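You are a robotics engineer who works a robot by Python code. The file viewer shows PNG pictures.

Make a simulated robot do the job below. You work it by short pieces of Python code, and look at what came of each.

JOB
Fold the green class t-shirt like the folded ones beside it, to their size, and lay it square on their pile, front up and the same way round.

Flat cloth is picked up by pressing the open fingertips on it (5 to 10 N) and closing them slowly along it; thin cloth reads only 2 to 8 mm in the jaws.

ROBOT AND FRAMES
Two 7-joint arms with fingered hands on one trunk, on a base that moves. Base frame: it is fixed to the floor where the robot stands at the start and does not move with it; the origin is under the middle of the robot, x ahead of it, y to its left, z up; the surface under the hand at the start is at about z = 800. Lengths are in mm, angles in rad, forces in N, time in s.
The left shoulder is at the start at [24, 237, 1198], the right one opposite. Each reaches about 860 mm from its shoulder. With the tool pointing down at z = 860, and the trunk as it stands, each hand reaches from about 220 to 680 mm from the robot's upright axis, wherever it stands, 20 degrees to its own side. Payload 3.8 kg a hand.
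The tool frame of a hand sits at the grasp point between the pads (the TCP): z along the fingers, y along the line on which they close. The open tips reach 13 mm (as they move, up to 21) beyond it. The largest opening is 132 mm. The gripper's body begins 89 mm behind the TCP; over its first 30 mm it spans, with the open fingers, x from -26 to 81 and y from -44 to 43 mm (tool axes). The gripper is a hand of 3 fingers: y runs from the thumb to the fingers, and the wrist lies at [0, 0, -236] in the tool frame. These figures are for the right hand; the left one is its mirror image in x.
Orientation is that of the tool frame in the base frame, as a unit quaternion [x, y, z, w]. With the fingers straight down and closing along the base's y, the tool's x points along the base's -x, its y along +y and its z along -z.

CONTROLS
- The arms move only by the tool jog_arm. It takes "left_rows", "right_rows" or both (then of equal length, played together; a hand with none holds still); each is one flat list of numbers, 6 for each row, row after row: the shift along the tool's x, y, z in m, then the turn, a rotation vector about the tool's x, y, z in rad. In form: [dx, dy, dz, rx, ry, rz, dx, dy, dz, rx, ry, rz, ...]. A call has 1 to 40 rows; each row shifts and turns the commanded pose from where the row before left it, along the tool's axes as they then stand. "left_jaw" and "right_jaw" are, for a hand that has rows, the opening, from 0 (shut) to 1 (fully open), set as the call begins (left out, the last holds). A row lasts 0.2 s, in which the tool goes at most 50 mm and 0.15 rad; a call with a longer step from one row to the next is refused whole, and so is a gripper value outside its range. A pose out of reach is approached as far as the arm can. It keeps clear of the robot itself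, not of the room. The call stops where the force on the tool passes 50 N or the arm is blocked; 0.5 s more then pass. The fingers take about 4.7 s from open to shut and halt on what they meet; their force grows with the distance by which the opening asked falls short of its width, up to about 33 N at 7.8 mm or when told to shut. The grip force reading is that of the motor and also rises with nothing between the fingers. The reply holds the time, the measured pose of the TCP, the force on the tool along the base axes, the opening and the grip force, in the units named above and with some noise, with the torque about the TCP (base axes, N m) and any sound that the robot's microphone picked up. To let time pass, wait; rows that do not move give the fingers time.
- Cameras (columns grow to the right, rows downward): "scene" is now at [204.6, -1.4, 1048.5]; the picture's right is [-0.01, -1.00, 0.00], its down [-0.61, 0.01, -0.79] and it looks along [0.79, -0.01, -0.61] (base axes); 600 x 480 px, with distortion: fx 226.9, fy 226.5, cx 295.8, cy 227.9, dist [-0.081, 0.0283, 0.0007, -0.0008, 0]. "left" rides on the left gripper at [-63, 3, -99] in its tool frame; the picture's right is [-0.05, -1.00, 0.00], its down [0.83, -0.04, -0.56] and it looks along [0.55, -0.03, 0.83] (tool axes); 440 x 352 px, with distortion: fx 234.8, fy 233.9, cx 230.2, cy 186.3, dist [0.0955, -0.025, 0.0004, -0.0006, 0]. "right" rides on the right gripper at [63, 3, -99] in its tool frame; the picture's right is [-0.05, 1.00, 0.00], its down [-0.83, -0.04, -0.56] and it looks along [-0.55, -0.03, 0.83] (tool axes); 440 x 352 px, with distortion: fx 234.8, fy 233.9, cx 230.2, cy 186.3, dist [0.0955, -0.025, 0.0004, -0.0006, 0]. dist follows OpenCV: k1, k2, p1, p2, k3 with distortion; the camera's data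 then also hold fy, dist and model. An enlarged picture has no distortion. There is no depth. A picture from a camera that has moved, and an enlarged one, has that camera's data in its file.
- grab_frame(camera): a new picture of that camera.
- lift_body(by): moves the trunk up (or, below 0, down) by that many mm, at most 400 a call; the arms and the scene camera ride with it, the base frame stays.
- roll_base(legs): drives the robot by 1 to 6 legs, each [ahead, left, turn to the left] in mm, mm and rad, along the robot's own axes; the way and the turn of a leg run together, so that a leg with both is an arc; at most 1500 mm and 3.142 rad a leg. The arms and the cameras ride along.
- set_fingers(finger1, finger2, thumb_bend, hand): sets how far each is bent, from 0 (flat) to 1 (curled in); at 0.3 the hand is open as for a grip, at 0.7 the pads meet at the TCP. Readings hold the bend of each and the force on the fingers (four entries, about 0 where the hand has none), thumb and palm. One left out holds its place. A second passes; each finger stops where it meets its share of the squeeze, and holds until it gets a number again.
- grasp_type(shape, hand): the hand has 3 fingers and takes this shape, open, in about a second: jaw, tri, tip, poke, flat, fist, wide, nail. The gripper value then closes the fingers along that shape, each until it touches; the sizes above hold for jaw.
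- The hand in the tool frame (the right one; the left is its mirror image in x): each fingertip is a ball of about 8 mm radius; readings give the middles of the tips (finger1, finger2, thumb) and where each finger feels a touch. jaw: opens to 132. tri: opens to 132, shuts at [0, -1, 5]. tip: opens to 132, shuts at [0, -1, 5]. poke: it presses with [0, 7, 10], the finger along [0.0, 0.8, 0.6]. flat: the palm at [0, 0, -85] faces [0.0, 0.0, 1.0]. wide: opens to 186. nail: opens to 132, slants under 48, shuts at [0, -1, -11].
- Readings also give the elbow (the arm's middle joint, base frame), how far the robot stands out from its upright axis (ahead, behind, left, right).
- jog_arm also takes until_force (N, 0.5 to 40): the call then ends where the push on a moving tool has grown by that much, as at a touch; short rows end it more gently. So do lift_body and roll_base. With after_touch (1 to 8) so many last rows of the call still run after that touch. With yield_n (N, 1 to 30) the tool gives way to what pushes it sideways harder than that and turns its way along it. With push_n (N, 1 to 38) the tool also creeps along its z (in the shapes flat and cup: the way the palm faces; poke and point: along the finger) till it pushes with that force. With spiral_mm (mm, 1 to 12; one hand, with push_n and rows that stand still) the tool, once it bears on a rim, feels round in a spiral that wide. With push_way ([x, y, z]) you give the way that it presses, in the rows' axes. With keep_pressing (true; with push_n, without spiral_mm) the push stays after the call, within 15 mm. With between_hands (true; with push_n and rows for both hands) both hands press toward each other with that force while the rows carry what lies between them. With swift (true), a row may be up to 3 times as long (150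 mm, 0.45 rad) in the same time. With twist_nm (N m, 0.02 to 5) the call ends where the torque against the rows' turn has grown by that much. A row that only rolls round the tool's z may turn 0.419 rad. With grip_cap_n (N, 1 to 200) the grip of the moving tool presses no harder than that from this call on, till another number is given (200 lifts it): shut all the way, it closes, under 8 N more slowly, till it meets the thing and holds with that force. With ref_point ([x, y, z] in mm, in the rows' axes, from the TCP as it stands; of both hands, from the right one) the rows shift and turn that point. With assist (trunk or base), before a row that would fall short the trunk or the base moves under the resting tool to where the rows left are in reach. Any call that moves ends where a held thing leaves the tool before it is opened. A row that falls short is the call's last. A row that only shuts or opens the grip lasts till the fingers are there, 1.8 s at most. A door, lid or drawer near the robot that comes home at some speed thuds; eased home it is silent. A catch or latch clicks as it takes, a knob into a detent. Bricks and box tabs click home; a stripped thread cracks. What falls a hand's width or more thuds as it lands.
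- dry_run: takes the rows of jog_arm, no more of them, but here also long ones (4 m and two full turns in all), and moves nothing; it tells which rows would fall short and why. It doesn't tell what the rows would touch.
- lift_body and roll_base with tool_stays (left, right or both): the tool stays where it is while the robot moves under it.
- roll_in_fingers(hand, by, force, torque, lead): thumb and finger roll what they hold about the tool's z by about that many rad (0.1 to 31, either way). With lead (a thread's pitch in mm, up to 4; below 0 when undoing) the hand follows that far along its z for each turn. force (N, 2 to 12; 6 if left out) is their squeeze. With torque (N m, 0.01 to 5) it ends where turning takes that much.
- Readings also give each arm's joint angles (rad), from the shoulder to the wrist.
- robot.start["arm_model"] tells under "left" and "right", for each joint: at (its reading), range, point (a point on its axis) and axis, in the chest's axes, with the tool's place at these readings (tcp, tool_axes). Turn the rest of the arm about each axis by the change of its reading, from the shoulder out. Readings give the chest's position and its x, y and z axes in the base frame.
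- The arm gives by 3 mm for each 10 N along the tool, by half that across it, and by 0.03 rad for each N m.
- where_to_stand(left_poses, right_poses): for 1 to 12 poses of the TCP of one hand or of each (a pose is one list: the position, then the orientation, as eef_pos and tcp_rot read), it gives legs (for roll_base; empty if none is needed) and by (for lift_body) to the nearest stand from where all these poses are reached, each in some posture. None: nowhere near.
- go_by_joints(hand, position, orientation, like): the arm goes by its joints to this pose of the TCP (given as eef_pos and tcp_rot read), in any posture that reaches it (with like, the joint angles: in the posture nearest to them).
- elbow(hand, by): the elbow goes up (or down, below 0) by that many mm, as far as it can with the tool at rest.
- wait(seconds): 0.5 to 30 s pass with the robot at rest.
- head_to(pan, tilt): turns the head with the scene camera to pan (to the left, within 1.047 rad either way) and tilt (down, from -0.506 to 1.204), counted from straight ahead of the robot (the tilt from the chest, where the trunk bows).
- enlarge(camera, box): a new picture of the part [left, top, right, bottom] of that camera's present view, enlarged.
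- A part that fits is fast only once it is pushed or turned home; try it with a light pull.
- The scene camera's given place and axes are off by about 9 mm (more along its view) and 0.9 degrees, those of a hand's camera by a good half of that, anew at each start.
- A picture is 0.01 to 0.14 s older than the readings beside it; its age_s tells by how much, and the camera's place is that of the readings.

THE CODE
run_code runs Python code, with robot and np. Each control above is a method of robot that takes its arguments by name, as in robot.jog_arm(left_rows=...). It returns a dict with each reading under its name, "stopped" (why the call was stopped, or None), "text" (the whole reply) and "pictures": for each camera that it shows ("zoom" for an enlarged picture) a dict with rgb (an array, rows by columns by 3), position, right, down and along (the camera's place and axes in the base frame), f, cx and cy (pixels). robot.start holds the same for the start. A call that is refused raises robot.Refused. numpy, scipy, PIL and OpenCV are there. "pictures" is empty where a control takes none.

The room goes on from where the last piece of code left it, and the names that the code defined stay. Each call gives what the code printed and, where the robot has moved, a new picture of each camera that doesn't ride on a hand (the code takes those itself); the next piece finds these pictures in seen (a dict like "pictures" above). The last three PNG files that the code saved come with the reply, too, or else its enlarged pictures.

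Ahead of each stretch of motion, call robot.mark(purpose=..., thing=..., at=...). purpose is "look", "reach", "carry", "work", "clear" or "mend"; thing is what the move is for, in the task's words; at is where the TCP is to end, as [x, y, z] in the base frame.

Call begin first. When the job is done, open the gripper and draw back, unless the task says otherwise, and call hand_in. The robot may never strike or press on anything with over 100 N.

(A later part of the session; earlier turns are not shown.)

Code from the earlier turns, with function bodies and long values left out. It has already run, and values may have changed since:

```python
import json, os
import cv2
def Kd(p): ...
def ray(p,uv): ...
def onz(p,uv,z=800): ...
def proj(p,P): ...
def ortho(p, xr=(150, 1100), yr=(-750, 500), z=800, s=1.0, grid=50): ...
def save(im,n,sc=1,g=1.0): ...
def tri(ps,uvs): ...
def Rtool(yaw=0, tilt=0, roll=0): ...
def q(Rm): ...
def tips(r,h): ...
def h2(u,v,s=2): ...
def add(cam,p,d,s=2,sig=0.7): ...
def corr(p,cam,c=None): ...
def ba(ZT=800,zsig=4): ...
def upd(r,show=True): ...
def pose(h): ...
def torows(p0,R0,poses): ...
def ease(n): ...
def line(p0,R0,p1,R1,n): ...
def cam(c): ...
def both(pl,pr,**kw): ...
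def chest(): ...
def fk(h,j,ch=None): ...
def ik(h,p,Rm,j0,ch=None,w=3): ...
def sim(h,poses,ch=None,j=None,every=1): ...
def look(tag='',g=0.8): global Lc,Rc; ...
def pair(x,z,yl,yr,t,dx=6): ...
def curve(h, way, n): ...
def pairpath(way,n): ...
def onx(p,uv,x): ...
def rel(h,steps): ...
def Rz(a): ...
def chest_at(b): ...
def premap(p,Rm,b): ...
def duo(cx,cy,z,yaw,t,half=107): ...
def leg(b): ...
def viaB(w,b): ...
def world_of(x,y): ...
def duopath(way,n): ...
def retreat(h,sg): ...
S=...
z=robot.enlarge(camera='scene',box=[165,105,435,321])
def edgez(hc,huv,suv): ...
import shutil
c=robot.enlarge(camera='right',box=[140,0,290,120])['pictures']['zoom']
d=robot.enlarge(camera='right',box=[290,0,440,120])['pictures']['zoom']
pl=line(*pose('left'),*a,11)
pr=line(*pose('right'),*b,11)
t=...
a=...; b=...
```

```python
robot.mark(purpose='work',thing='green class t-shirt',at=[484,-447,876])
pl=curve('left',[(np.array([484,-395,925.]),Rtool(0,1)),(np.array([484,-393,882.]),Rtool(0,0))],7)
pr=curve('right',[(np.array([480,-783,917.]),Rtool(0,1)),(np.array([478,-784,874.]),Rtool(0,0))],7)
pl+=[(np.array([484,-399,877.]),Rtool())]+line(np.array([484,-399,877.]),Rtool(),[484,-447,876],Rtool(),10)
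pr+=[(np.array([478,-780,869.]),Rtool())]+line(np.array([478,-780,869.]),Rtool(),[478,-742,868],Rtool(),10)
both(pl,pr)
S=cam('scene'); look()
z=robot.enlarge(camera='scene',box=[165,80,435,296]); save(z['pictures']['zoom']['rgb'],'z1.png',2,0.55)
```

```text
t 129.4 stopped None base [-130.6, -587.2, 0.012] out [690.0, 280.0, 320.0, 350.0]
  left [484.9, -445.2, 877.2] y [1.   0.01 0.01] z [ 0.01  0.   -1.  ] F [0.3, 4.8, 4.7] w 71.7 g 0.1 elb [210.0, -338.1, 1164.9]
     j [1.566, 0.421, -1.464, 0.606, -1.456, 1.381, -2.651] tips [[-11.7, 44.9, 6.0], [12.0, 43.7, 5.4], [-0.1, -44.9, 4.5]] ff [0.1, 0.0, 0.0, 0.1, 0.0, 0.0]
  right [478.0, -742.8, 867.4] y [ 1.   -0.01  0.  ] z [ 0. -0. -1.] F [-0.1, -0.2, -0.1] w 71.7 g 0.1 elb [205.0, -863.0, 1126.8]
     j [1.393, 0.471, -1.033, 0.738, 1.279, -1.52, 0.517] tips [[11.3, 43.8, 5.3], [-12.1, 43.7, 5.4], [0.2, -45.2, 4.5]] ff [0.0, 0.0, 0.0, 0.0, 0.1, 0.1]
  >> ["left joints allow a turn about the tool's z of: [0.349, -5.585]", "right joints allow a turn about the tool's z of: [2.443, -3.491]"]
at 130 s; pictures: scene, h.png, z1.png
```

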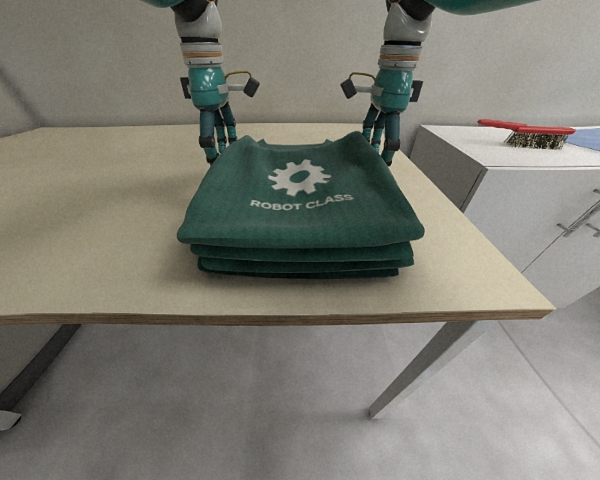

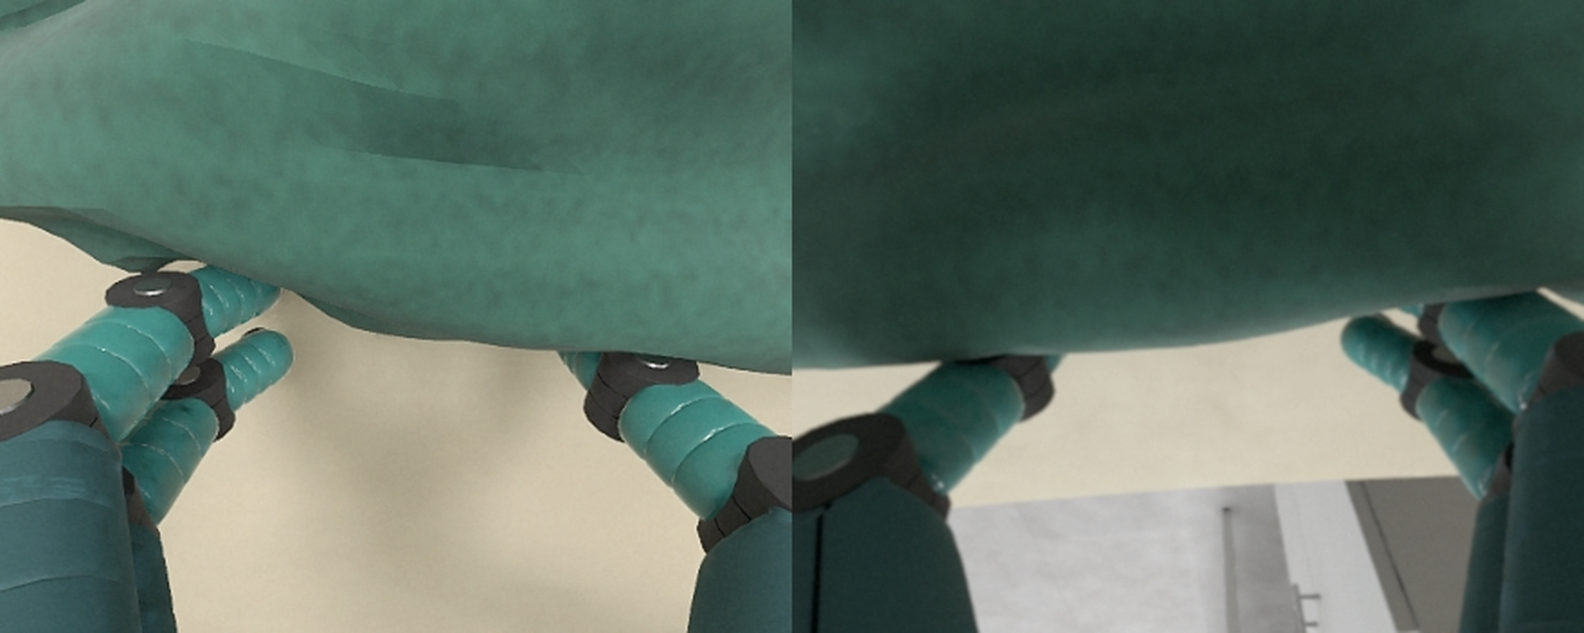

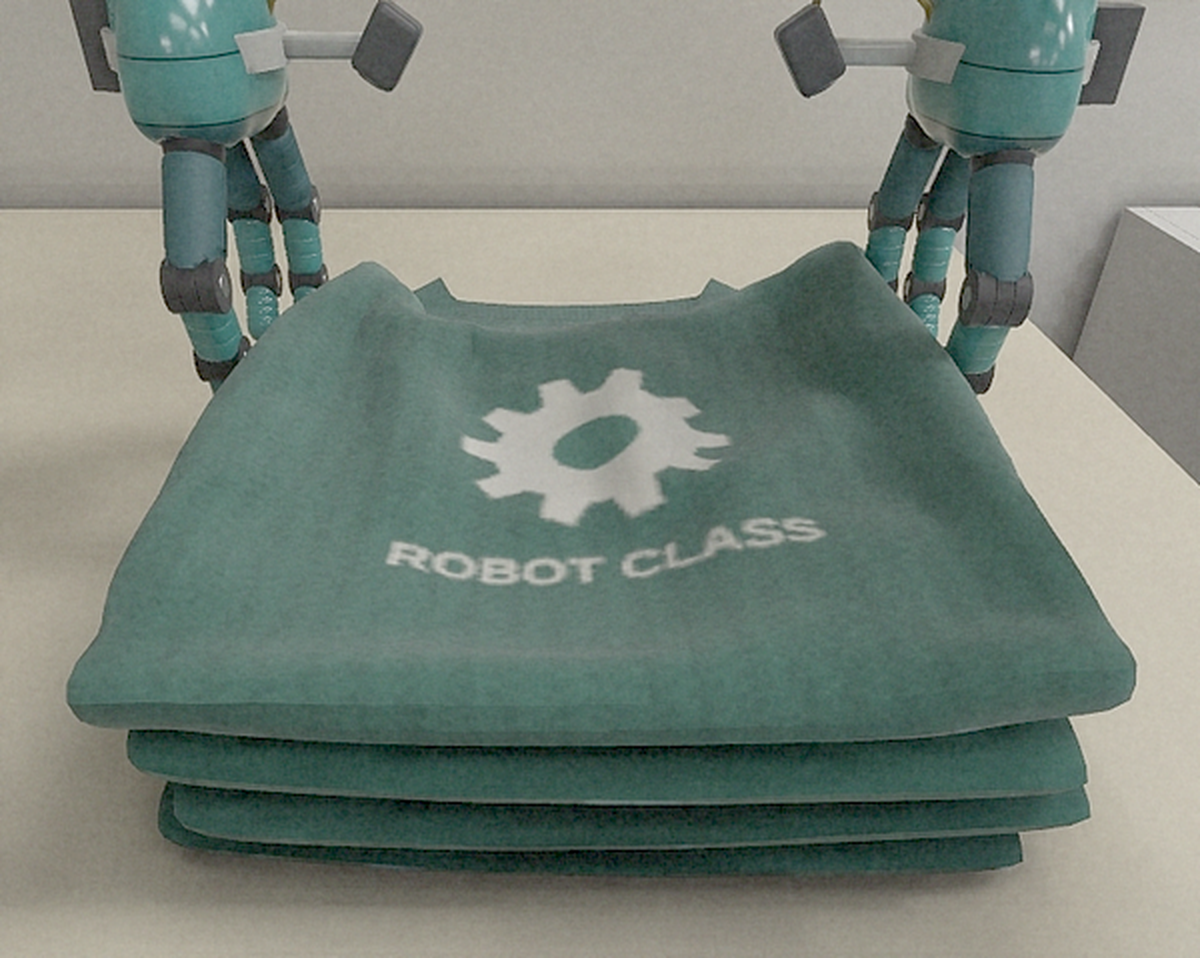

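```python
robot.mark(purpose='clear',thing='green class t-shirt',at=[484,-400,950])
pl=curve('left',[(np.array([484,-420,880.]),Rtool()),(np.array([484,-398,900.]),Rtool()),(np.array([484,-400,950.]),Rtool(0,1))],10)
pr=curve('right',[(np.array([478,-765,872.]),Rtool()),(np.array([478,-784,892.]),Rtool()),(np.array([478,-782,942.]),Rtool(0,1))],10)
both(pl,pr)
S=cam('scene'); look()
z=robot.enlarge(camera='scene',box=[165,105,435,321]); save(z['pictures']['zoom']['rgb'],'z1.png',2,0.55)
def edges():
    a=ortho(Lc,xr=(330,680),yr=(-560,-360),z=875,s=2.2); b=ortho(Rc,xr=(330,680),yr=(-830,-630),z=875,s=2.2)
    save(np.hstack([a,b]),'o.png',1,0.6)
edges()
```

```text
t 132.6 stopped None base [-130.6, -587.2, 0.012] out [690.0, 280.0, 370.0, 400.0]
  left [484.0, -402.2, 948.4] y [ 1.   -0.01  0.01] z [ 0.01 -0.   -1.  ] F [0.0, 0.1, -0.4] w 72.0 g 0.0 elb [206.1, -285.9, 1206.7]
     j [1.637, 0.614, -1.435, 0.792, -1.431, 1.466, -2.653] tips [[-12.2, 44.9, 5.1], [12.0, 43.7, 5.4], [-0.1, -44.9, 4.5]] ff [0.1, 0.1, 0.0, 0.0, 0.0, 0.1]
  right [478.6, -781.7, 942.0] y [1.   0.   0.01] z [ 0.01 -0.   -1.  ] F [0.2, 0.4, 0.1] w 72.0 g 0.0 elb [204.0, -905.0, 1162.0]
     j [1.452, 0.628, -1.007, 0.885, 1.34, -1.635, 0.518] tips [[11.3, 43.8, 5.3], [-12.1, 43.7, 5.4], [0.2, -45.2, 4.5]] ff [0.1, 0.0, 0.0, 0.1, 0.0, 0.1]
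  >> ["left joints allow a turn about the tool's z of: [0.349, -5.76]", "right joints allow a turn about the tool's z of: [2.443, -3.491]"]
at 133 s; pictures: scene, h.png, z1.png, o.png
```

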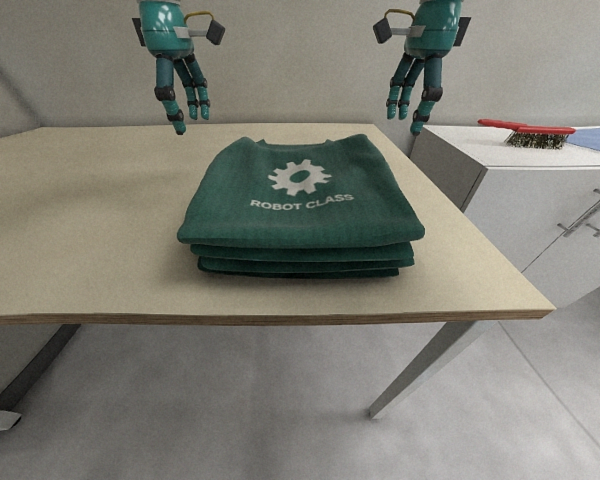

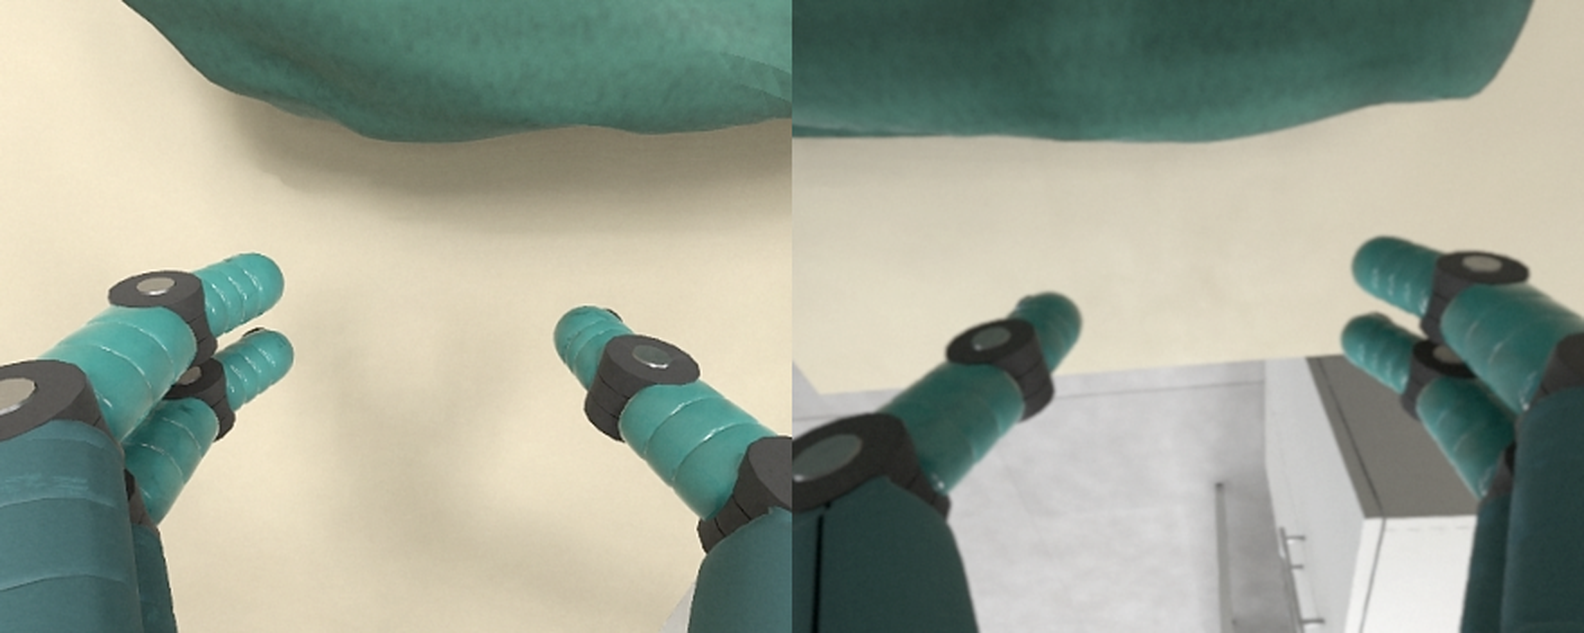

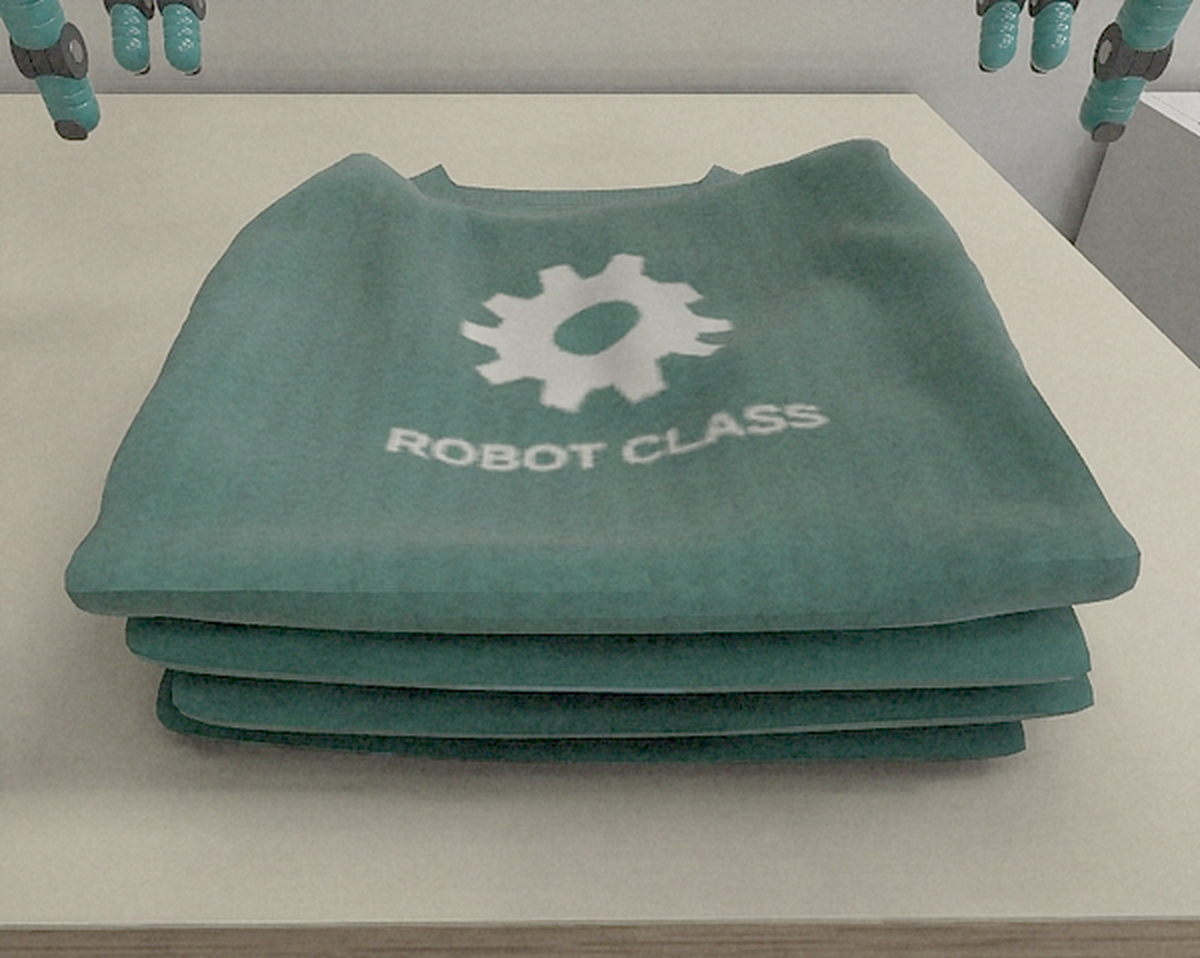

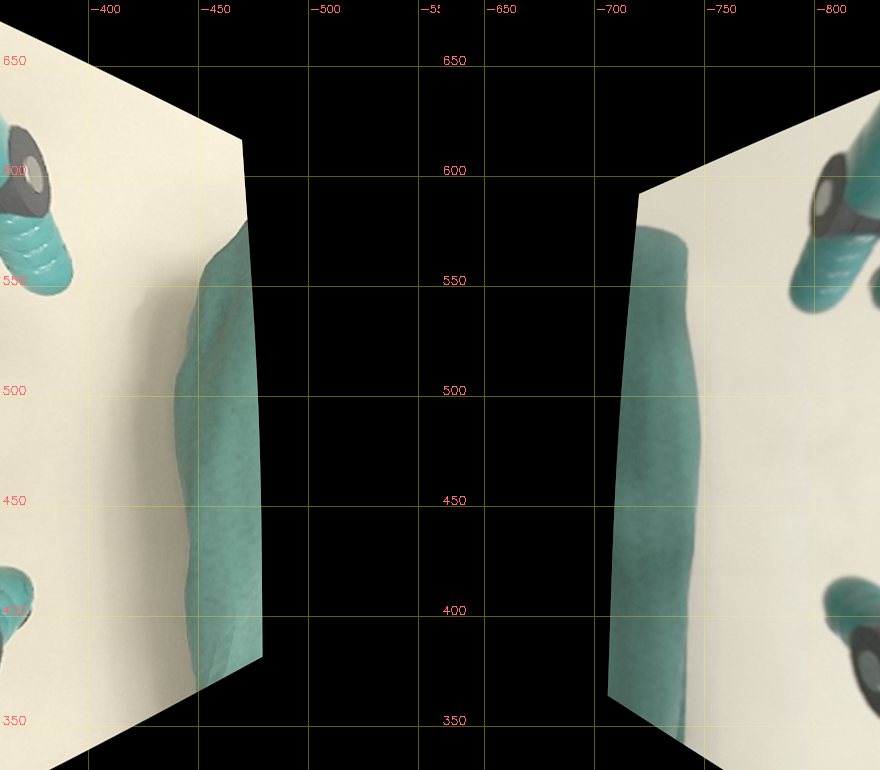

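```python
Zs=corr(z['pictures']['zoom'],'scene')
print('right corner',tri([Zs,Rc],[h2(888,148),h2(1478-792,96,1.8)]))
for nm,uv,x in [('Lpeak',(355,153),570),('Rpeak',(868,139),568),('collarL',(441,165),598),('collarR',(717,165),598),('neck',(580,190),578),('foldtop',(600,540),275)]:
    print(nm,onx(Zs,[h2(*uv)],x).round(0))
print('front corners',onz(Zs,[h2(65,580),h2(1140,565)],882).round(0),'front',onz(Zs,[h2(600,615)],872).round(0))
print('pile before',onz(Zs,[h2(122,640),h2(1083,662),h2(1089,703),h2(1022,750)],845).round(0))
print('pile now',onz(Zs,[h2(126,636),h2(1090,670),h2(1093,707),h2(1025,751)],845).round(0))
print(edgez(Lc,[h2(u,v,1.8) for u,v in[(215,82),(300,112),(380,140),(450,142),(570,126),(650,135),(780,119)]],[h2(185,300,2)*0+proj(S,onz(Zs,[h2(*uv)],880))[0] for uv in[(150,395),(190,312),(235,240),(290,195)]]))
print(edgez(Rc,[h2(u-792,v,1.8) for u,v in[(800,137),(950,137),(1100,141),(1200,142),(1300,123),(1380,104),(1470,97)]],[proj(S,onz(Zs,[h2(*uv)],880))[0] for uv in[(1030,380),(995,310),(950,225),(910,175)]]))
```

```text
right corner (array([ 559.815, -741.758,  891.957]), [array([-2.1, -0.2]), array([-2.5,  4.5])])
Lpeak [[ 570. -474.  885.]]
Rpeak [[ 568. -735.  894.]]
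collarL [[ 598. -513.  870.]]
collarR [[ 598. -664.  871.]]
neck [[ 578. -589.  864.]]
foldtop [[ 275. -596.  869.]]
front corners [[ 242. -460.  882.]
 [ 250. -736.  882.]] front [[ 241. -595.  872.]]
pile before [[ 258. -457.  845.]
 [ 250. -734.  845.]
 [ 235. -729.  845.]
 [ 219. -705.  845.]]
pile now [[ 259. -458.  845.]
 [ 247. -734.  845.]
 [ 234. -730.  845.]
 [ 219. -706.  845.]]
[[333.0, -449.0, 882.0], [380.0, -450.0, 889.0], [451.0, -446.0, 887.0], [532.0, -447.0, 877.0]]
[[342.0, -739.0, 884.0], [383.0, -740.0, 889.0], [452.0, -743.0, 894.0], [510.0, -741.0, 895.0]]
at 133 s; pictures: none, as the robot has not moved
```

```python
robot.mark(purpose='work',thing='green class t-shirt',at=[447,-458,883])
pl=curve('left',[(np.array([460,-400,908.]),Rtool()),(np.array([447,-411,881.]),Rtool())],6)
both(pl,None)
both(line(*pose('left'),[447,-458,883],Rtool(),9),None,until_force=2.5)
z=robot.enlarge(camera='scene',box=[165,80,435,296]); save(z['pictures']['zoom']['rgb'],'z1.png',2,0.55)
```

```text
t 134.4 stopped None base [-130.6, -587.2, 0.012] out [680.0, 280.0, 400.0, 400.0]
  left [447.0, -410.8, 880.6] y [ 1.   -0.01 -0.  ] z [-0. -0. -1.] F [0.1, -0.1, -0.3] w 72.0 g 0.0 elb [198.1, -257.2, 1178.9]
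     j [1.529, 0.675, -1.464, 1.031, -1.48, 1.353, -2.499] tips [[-12.2, 44.9, 5.1], [12.0, 43.7, 5.4], [-0.1, -44.9, 4.5]] ff [0.0, 0.1, 0.1, 0.0, 0.0, 0.0]
  right [478.9, -782.1, 942.5] y [1.   0.   0.01] z [ 0.01  0.   -1.  ] F [0.1, 0.2, 0.0] w 72.0 g 0.0 elb [204.0, -904.8, 1162.7]
     j [1.452, 0.628, -1.007, 0.883, 1.34, -1.637, 0.517] tips [[11.3, 43.8, 5.3], [-12.1, 43.7, 5.4], [0.2, -45.2, 4.5]] ff [0.0, 0.0, 0.0, 0.1, 0.1, 0.0]
  >> ["left joints allow a turn about the tool's z of: [0.349, -5.585]"]
t 137.3 stopped None base [-130.6, -587.2, 0.012] out [680.0, 280.0, 370.0, 400.0]
  left [446.2, -458.4, 882.9] y [ 1.  0. -0.] z [-0.  0. -1.] F [0.4, 0.9, 0.3] w 72.0 g 0.1 elb [206.1, -292.1, 1177.8]
     j [1.56, 0.571, -1.466, 0.981, -1.485, 1.368, -2.433] tips [[-12.2, 44.9, 5.1], [12.0, 43.7, 5.4], [-0.1, -44.9, 4.5]] ff [0.1, 0.0, 0.0, 0.0, 0.0, 0.0]
  right [478.8, -782.0, 942.3] y [1.   0.   0.01] z [ 0.01  0.   -1.  ] F [0.1, 0.2, 0.1] w 72.0 g 0.1 elb [204.1, -905.0, 1162.1]
     j [1.452, 0.628, -1.007, 0.883, 1.34, -1.637, 0.517] tips [[11.3, 43.8, 5.3], [-12.1, 43.7, 5.4], [0.2, -45.2, 4.5]] ff [0.1, 0.0, 0.1, 0.0, 0.0, 0.0]
  >> ["left joints allow a turn about the tool's z of: [0.524, -5.411]"]
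at 137 s; pictures: scene, z1.png
```

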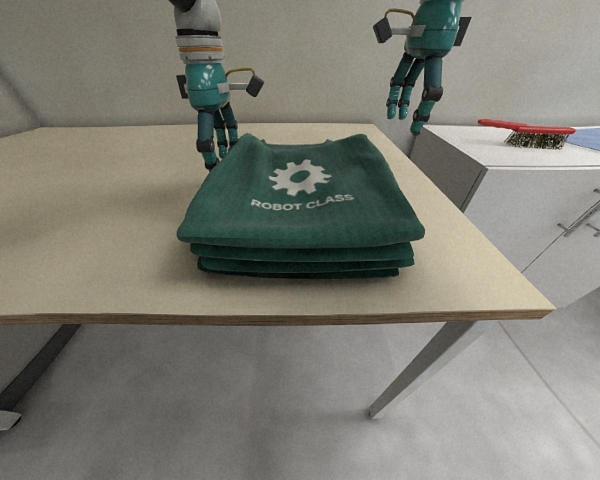

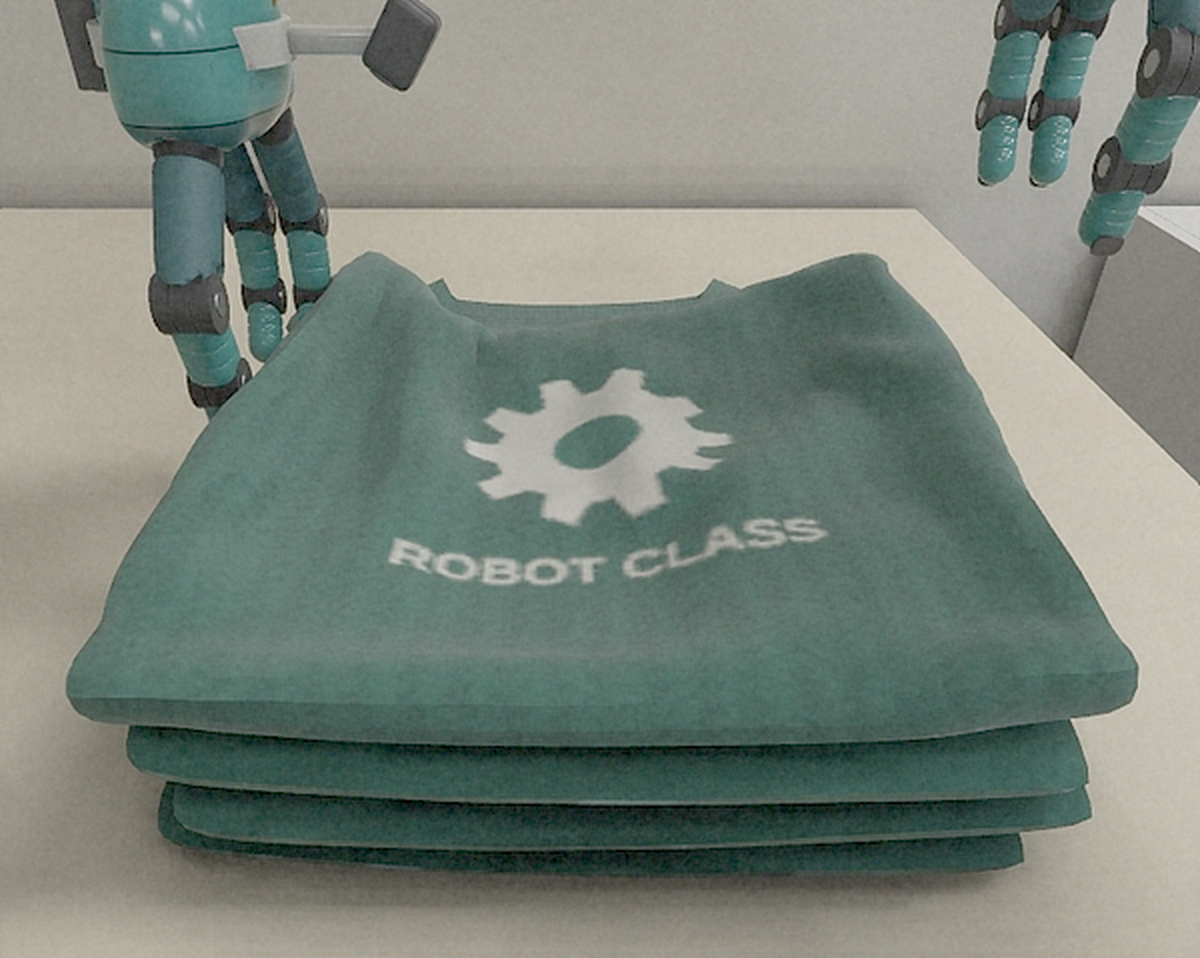

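```python
robot.mark(purpose='clear',thing='green class t-shirt',at=[440,-408,1030])
pl=curve('left',[(np.array([446,-432,885.]),Rtool()),(np.array([446,-409,905.]),Rtool()),(np.array([444,-404,960.]),Rtool(0,2)),(np.array([440,-408,1030.]),Rtool(0,4))],14)
pr=line(*pose('right'),[440,-782,1022],Rtool(0,4),14)
both(pl,pr)
S=cam('scene'); look()
z=robot.enlarge(camera='scene',box=[165,105,435,321]); save(z['pictures']['zoom']['rgb'],'z1.png',2,0.55)
a=ortho(Lc,xr=(220,650),yr=(-560,-360),z=875,s=2); b=ortho(Rc,xr=(220,650),yr=(-830,-630),z=875,s=2)
save(np.hstack([a,b]),'o.png',1,0.6)
```

```text
t 140.7 stopped None base [-130.6, -587.2, 0.012] out [640.0, 280.0, 430.0, 450.0]
  left [440.1, -407.6, 1029.9] y [1.   0.   0.07] z [ 0.07  0.   -1.  ] F [0.2, 0.3, -0.2] w 72.0 g 0.1 elb [183.0, -230.1, 1261.8]
     j [1.751, 0.841, -1.421, 1.222, -1.405, 1.511, -2.41] tips [[-12.2, 44.9, 5.1], [12.0, 43.7, 5.4], [-0.1, -44.9, 4.5]] ff [0.0, 0.0, 0.0, 0.0, 0.0, 0.0]
  right [439.5, -782.1, 1021.5] y [1.   0.   0.07] z [ 0.07  0.   -1.  ] F [0.2, 0.3, -0.1] w 72.0 g 0.1 elb [187.9, -954.8, 1188.0]
     j [1.466, 0.805, -0.922, 1.262, 1.388, -1.766, 0.723] tips [[11.3, 43.8, 5.3], [-12.1, 43.7, 5.4], [0.2, -45.2, 4.5]] ff [0.1, 0.0, 0.0, 0.0, 0.1, 0.1]
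  >> ["left joints allow a turn about the tool's z of: [0.524, -5.76]", "right joints allow a turn about the tool's z of: [2.269, -3.665]"]
at 141 s; pictures: scene, h.png, z1.png, o.png
```

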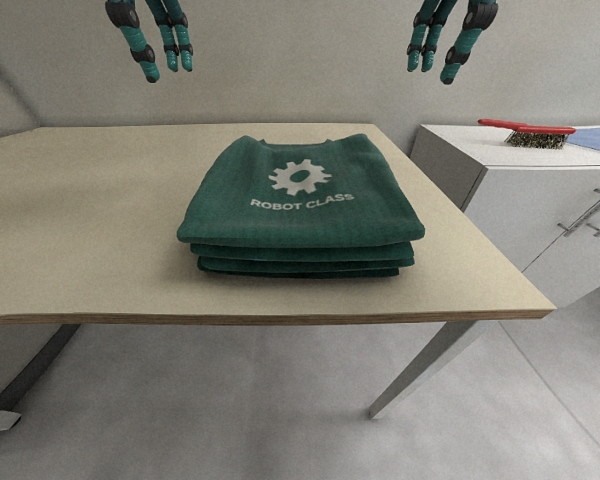

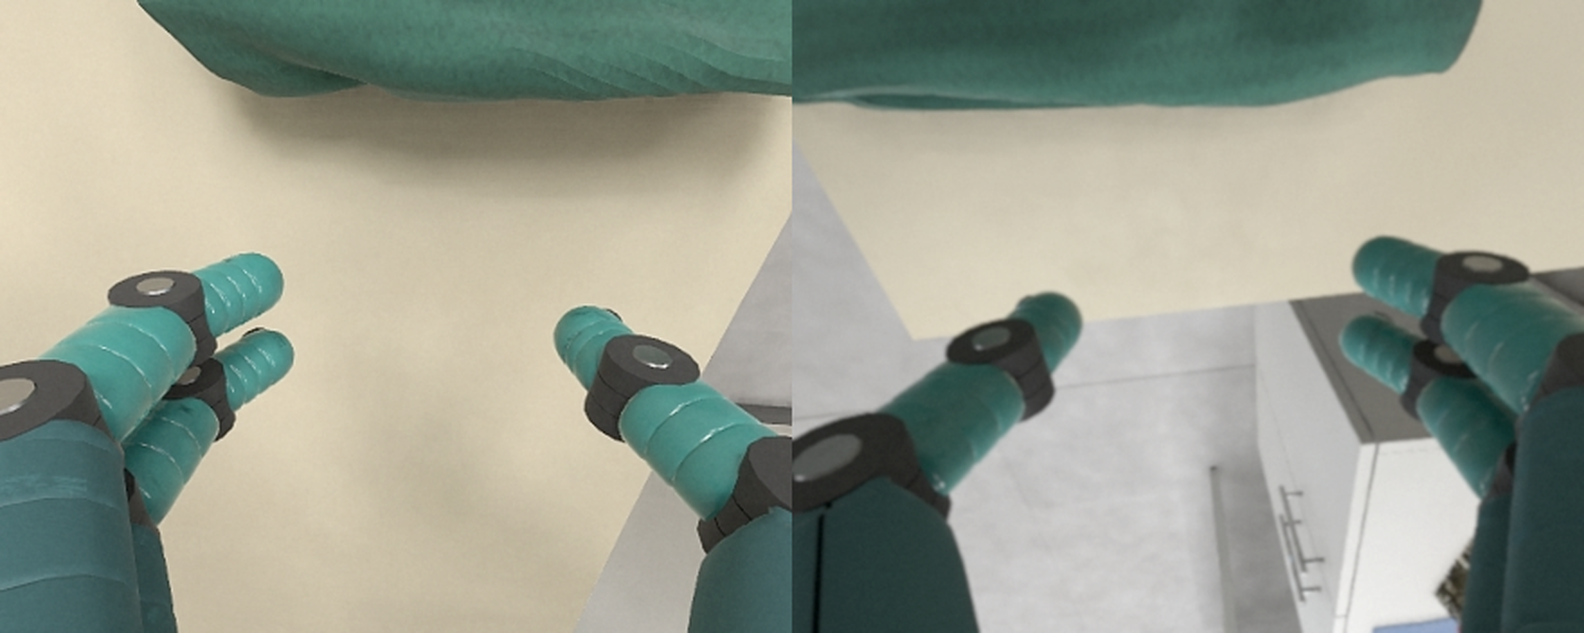

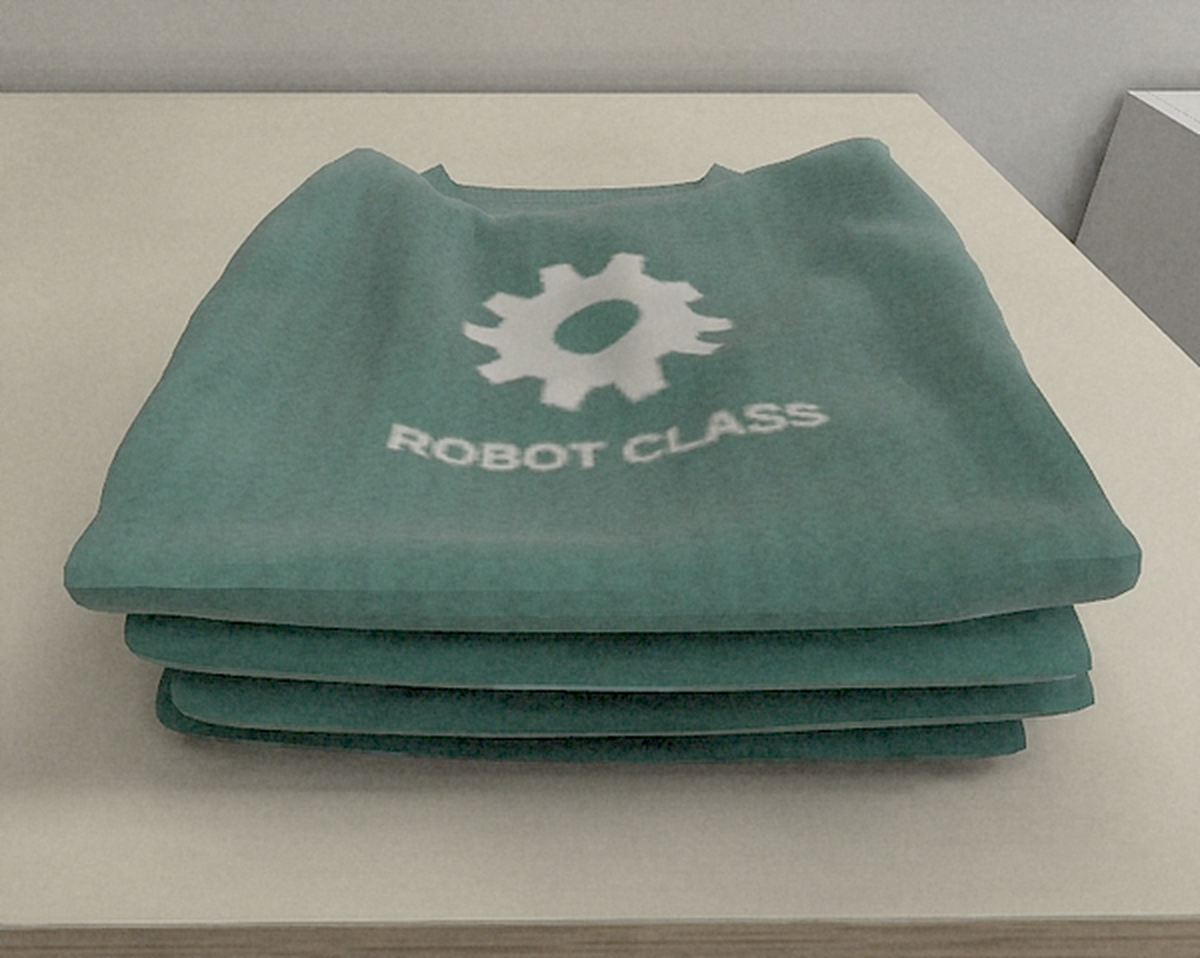

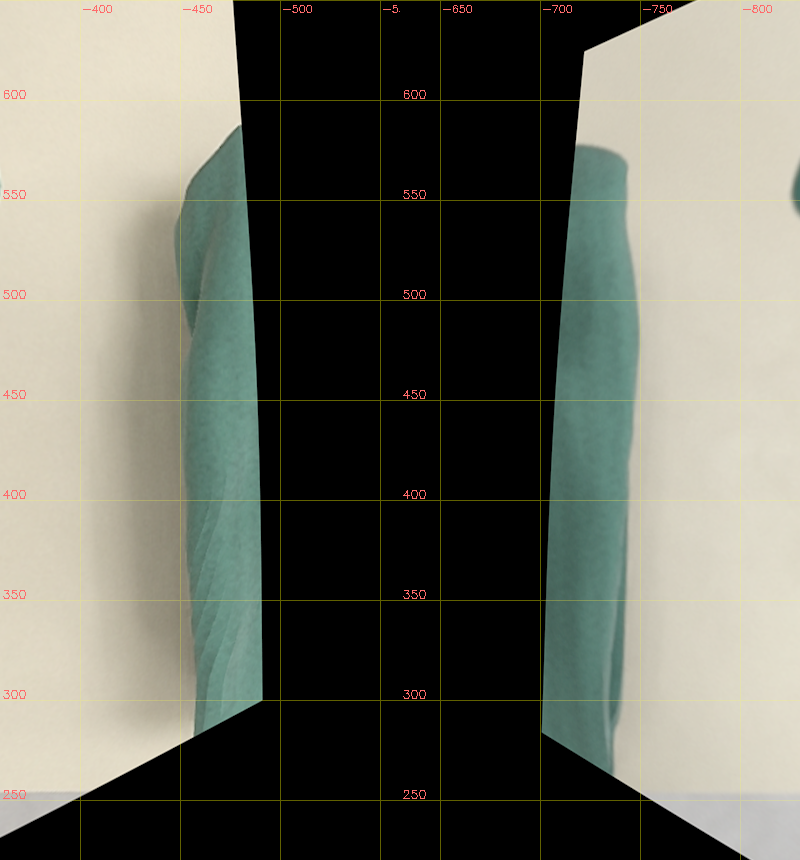

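```python
before=z['pictures']['zoom']['rgb'].astype(float)
robot.mark(purpose='clear',thing='green class t-shirt',at=[330,-360,1080])
both(line(*pose('left'),[330,-360,1080],Rtool(0,8),10),line(*pose('right'),[330,-830,1072],Rtool(0,8),10),left_jaw=1,right_jaw=1)
robot.wait(seconds=2)
z=robot.enlarge(camera='scene',box=[165,105,435,321]); save(z['pictures']['zoom']['rgb'],'z1.png',2,0.55)
after=z['pictures']['zoom']['rgb'].astype(float)
m=lambda im: cv2.GaussianBlur(im[...,1]-im[...,0],(0,0),1.5)>8
print('outline pixels changed',(m(before)^m(after))[55:].sum(),'of',m(after)[55:].sum())
```

```text
t 143.7 stopped None base [-130.6, -587.2, 0.012] out [550.0, 280.0, 520.0, 540.0]
  left [330.5, -359.7, 1080.8] y [ 0.99 -0.    0.14] z [ 0.14  0.   -0.99] F [0.0, 0.2, -0.3] w 131.9 g 0.0 elb [105.0, -132.0, 1300.9]
     j [1.801, 1.246, -1.377, 1.834, -1.37, 1.508, -2.173] tips [[-12.1, 74.0, 5.6], [11.9, 73.5, 4.6], [0.2, -75.1, 4.1]] ff [0.0, 0.0, 0.0, 0.0, 0.1, 0.0]
  right [329.8, -829.9, 1072.3] y [0.99 0.   0.13] z [ 0.13 -0.   -0.99] F [0.2, 0.4, 0.0] w 131.9 g 0.0 elb [120.0, -1052.9, 1220.0]
     j [1.4, 1.185, -0.85, 1.847, 1.59, -1.78, 0.97] tips [[12.3, 74.6, 4.4], [-11.1, 73.8, 4.9], [-0.9, -75.1, 4.3]] ff [0.1, 0.0, 0.0, 0.0, 0.1, 0.1]
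  >> ["left joints allow a turn about the tool's z of: [0.698, -5.236]", "right joints allow a turn about the tool's z of: [1.92, -3.84]"]
outline pixels changed 2144 of 118002
at 146 s; pictures: scene, z1.png
```

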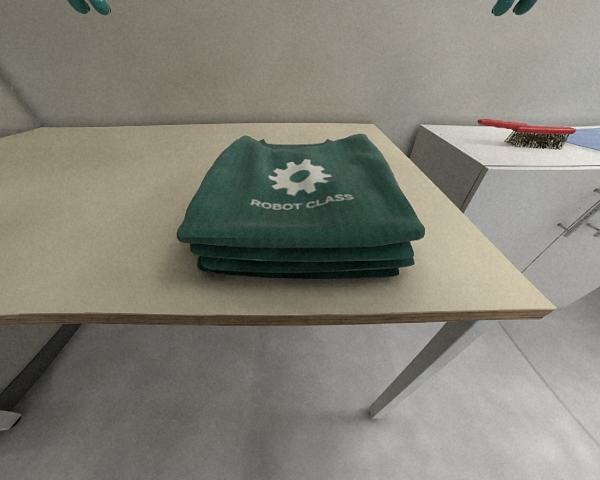

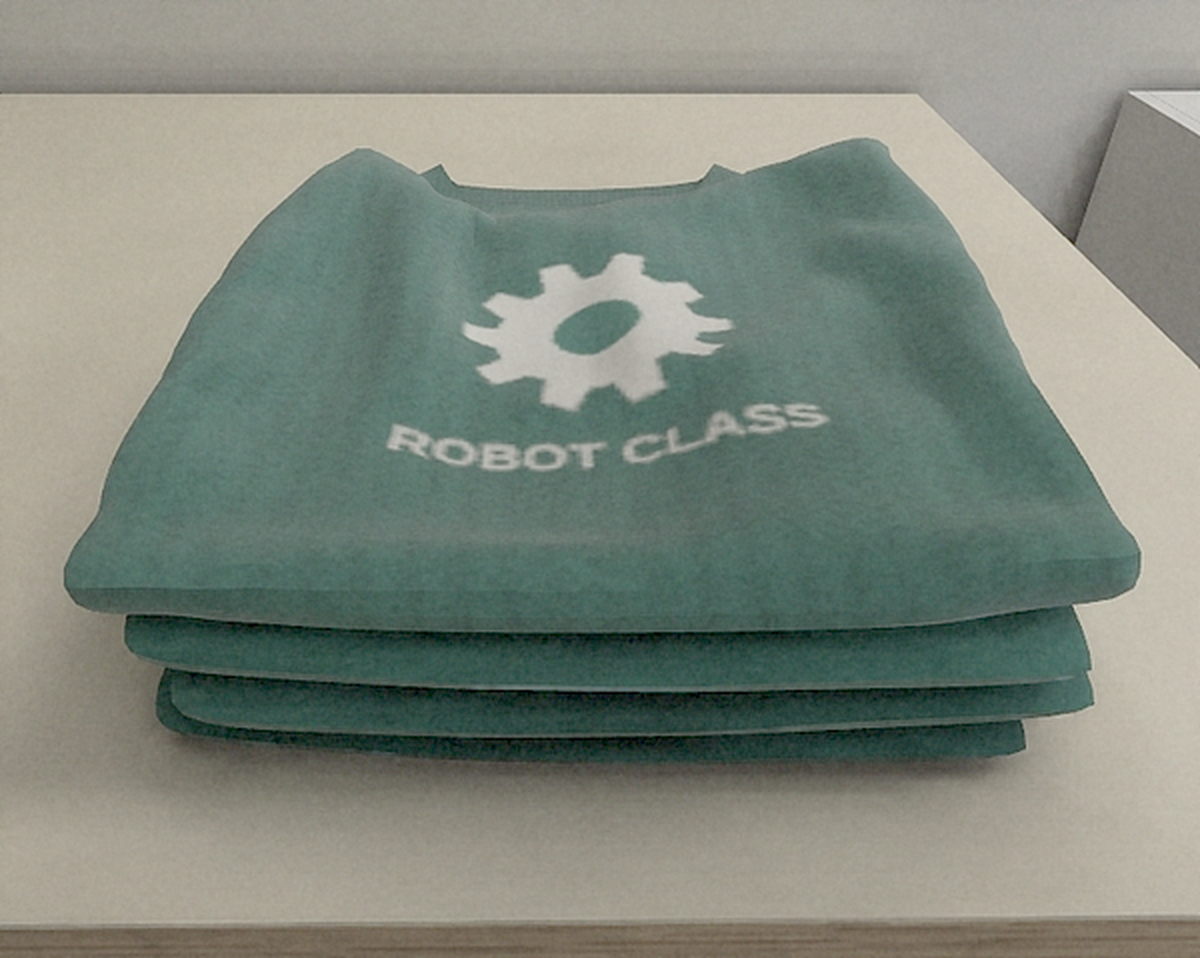

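Request:
hand_in()

```text
Handed in.
```

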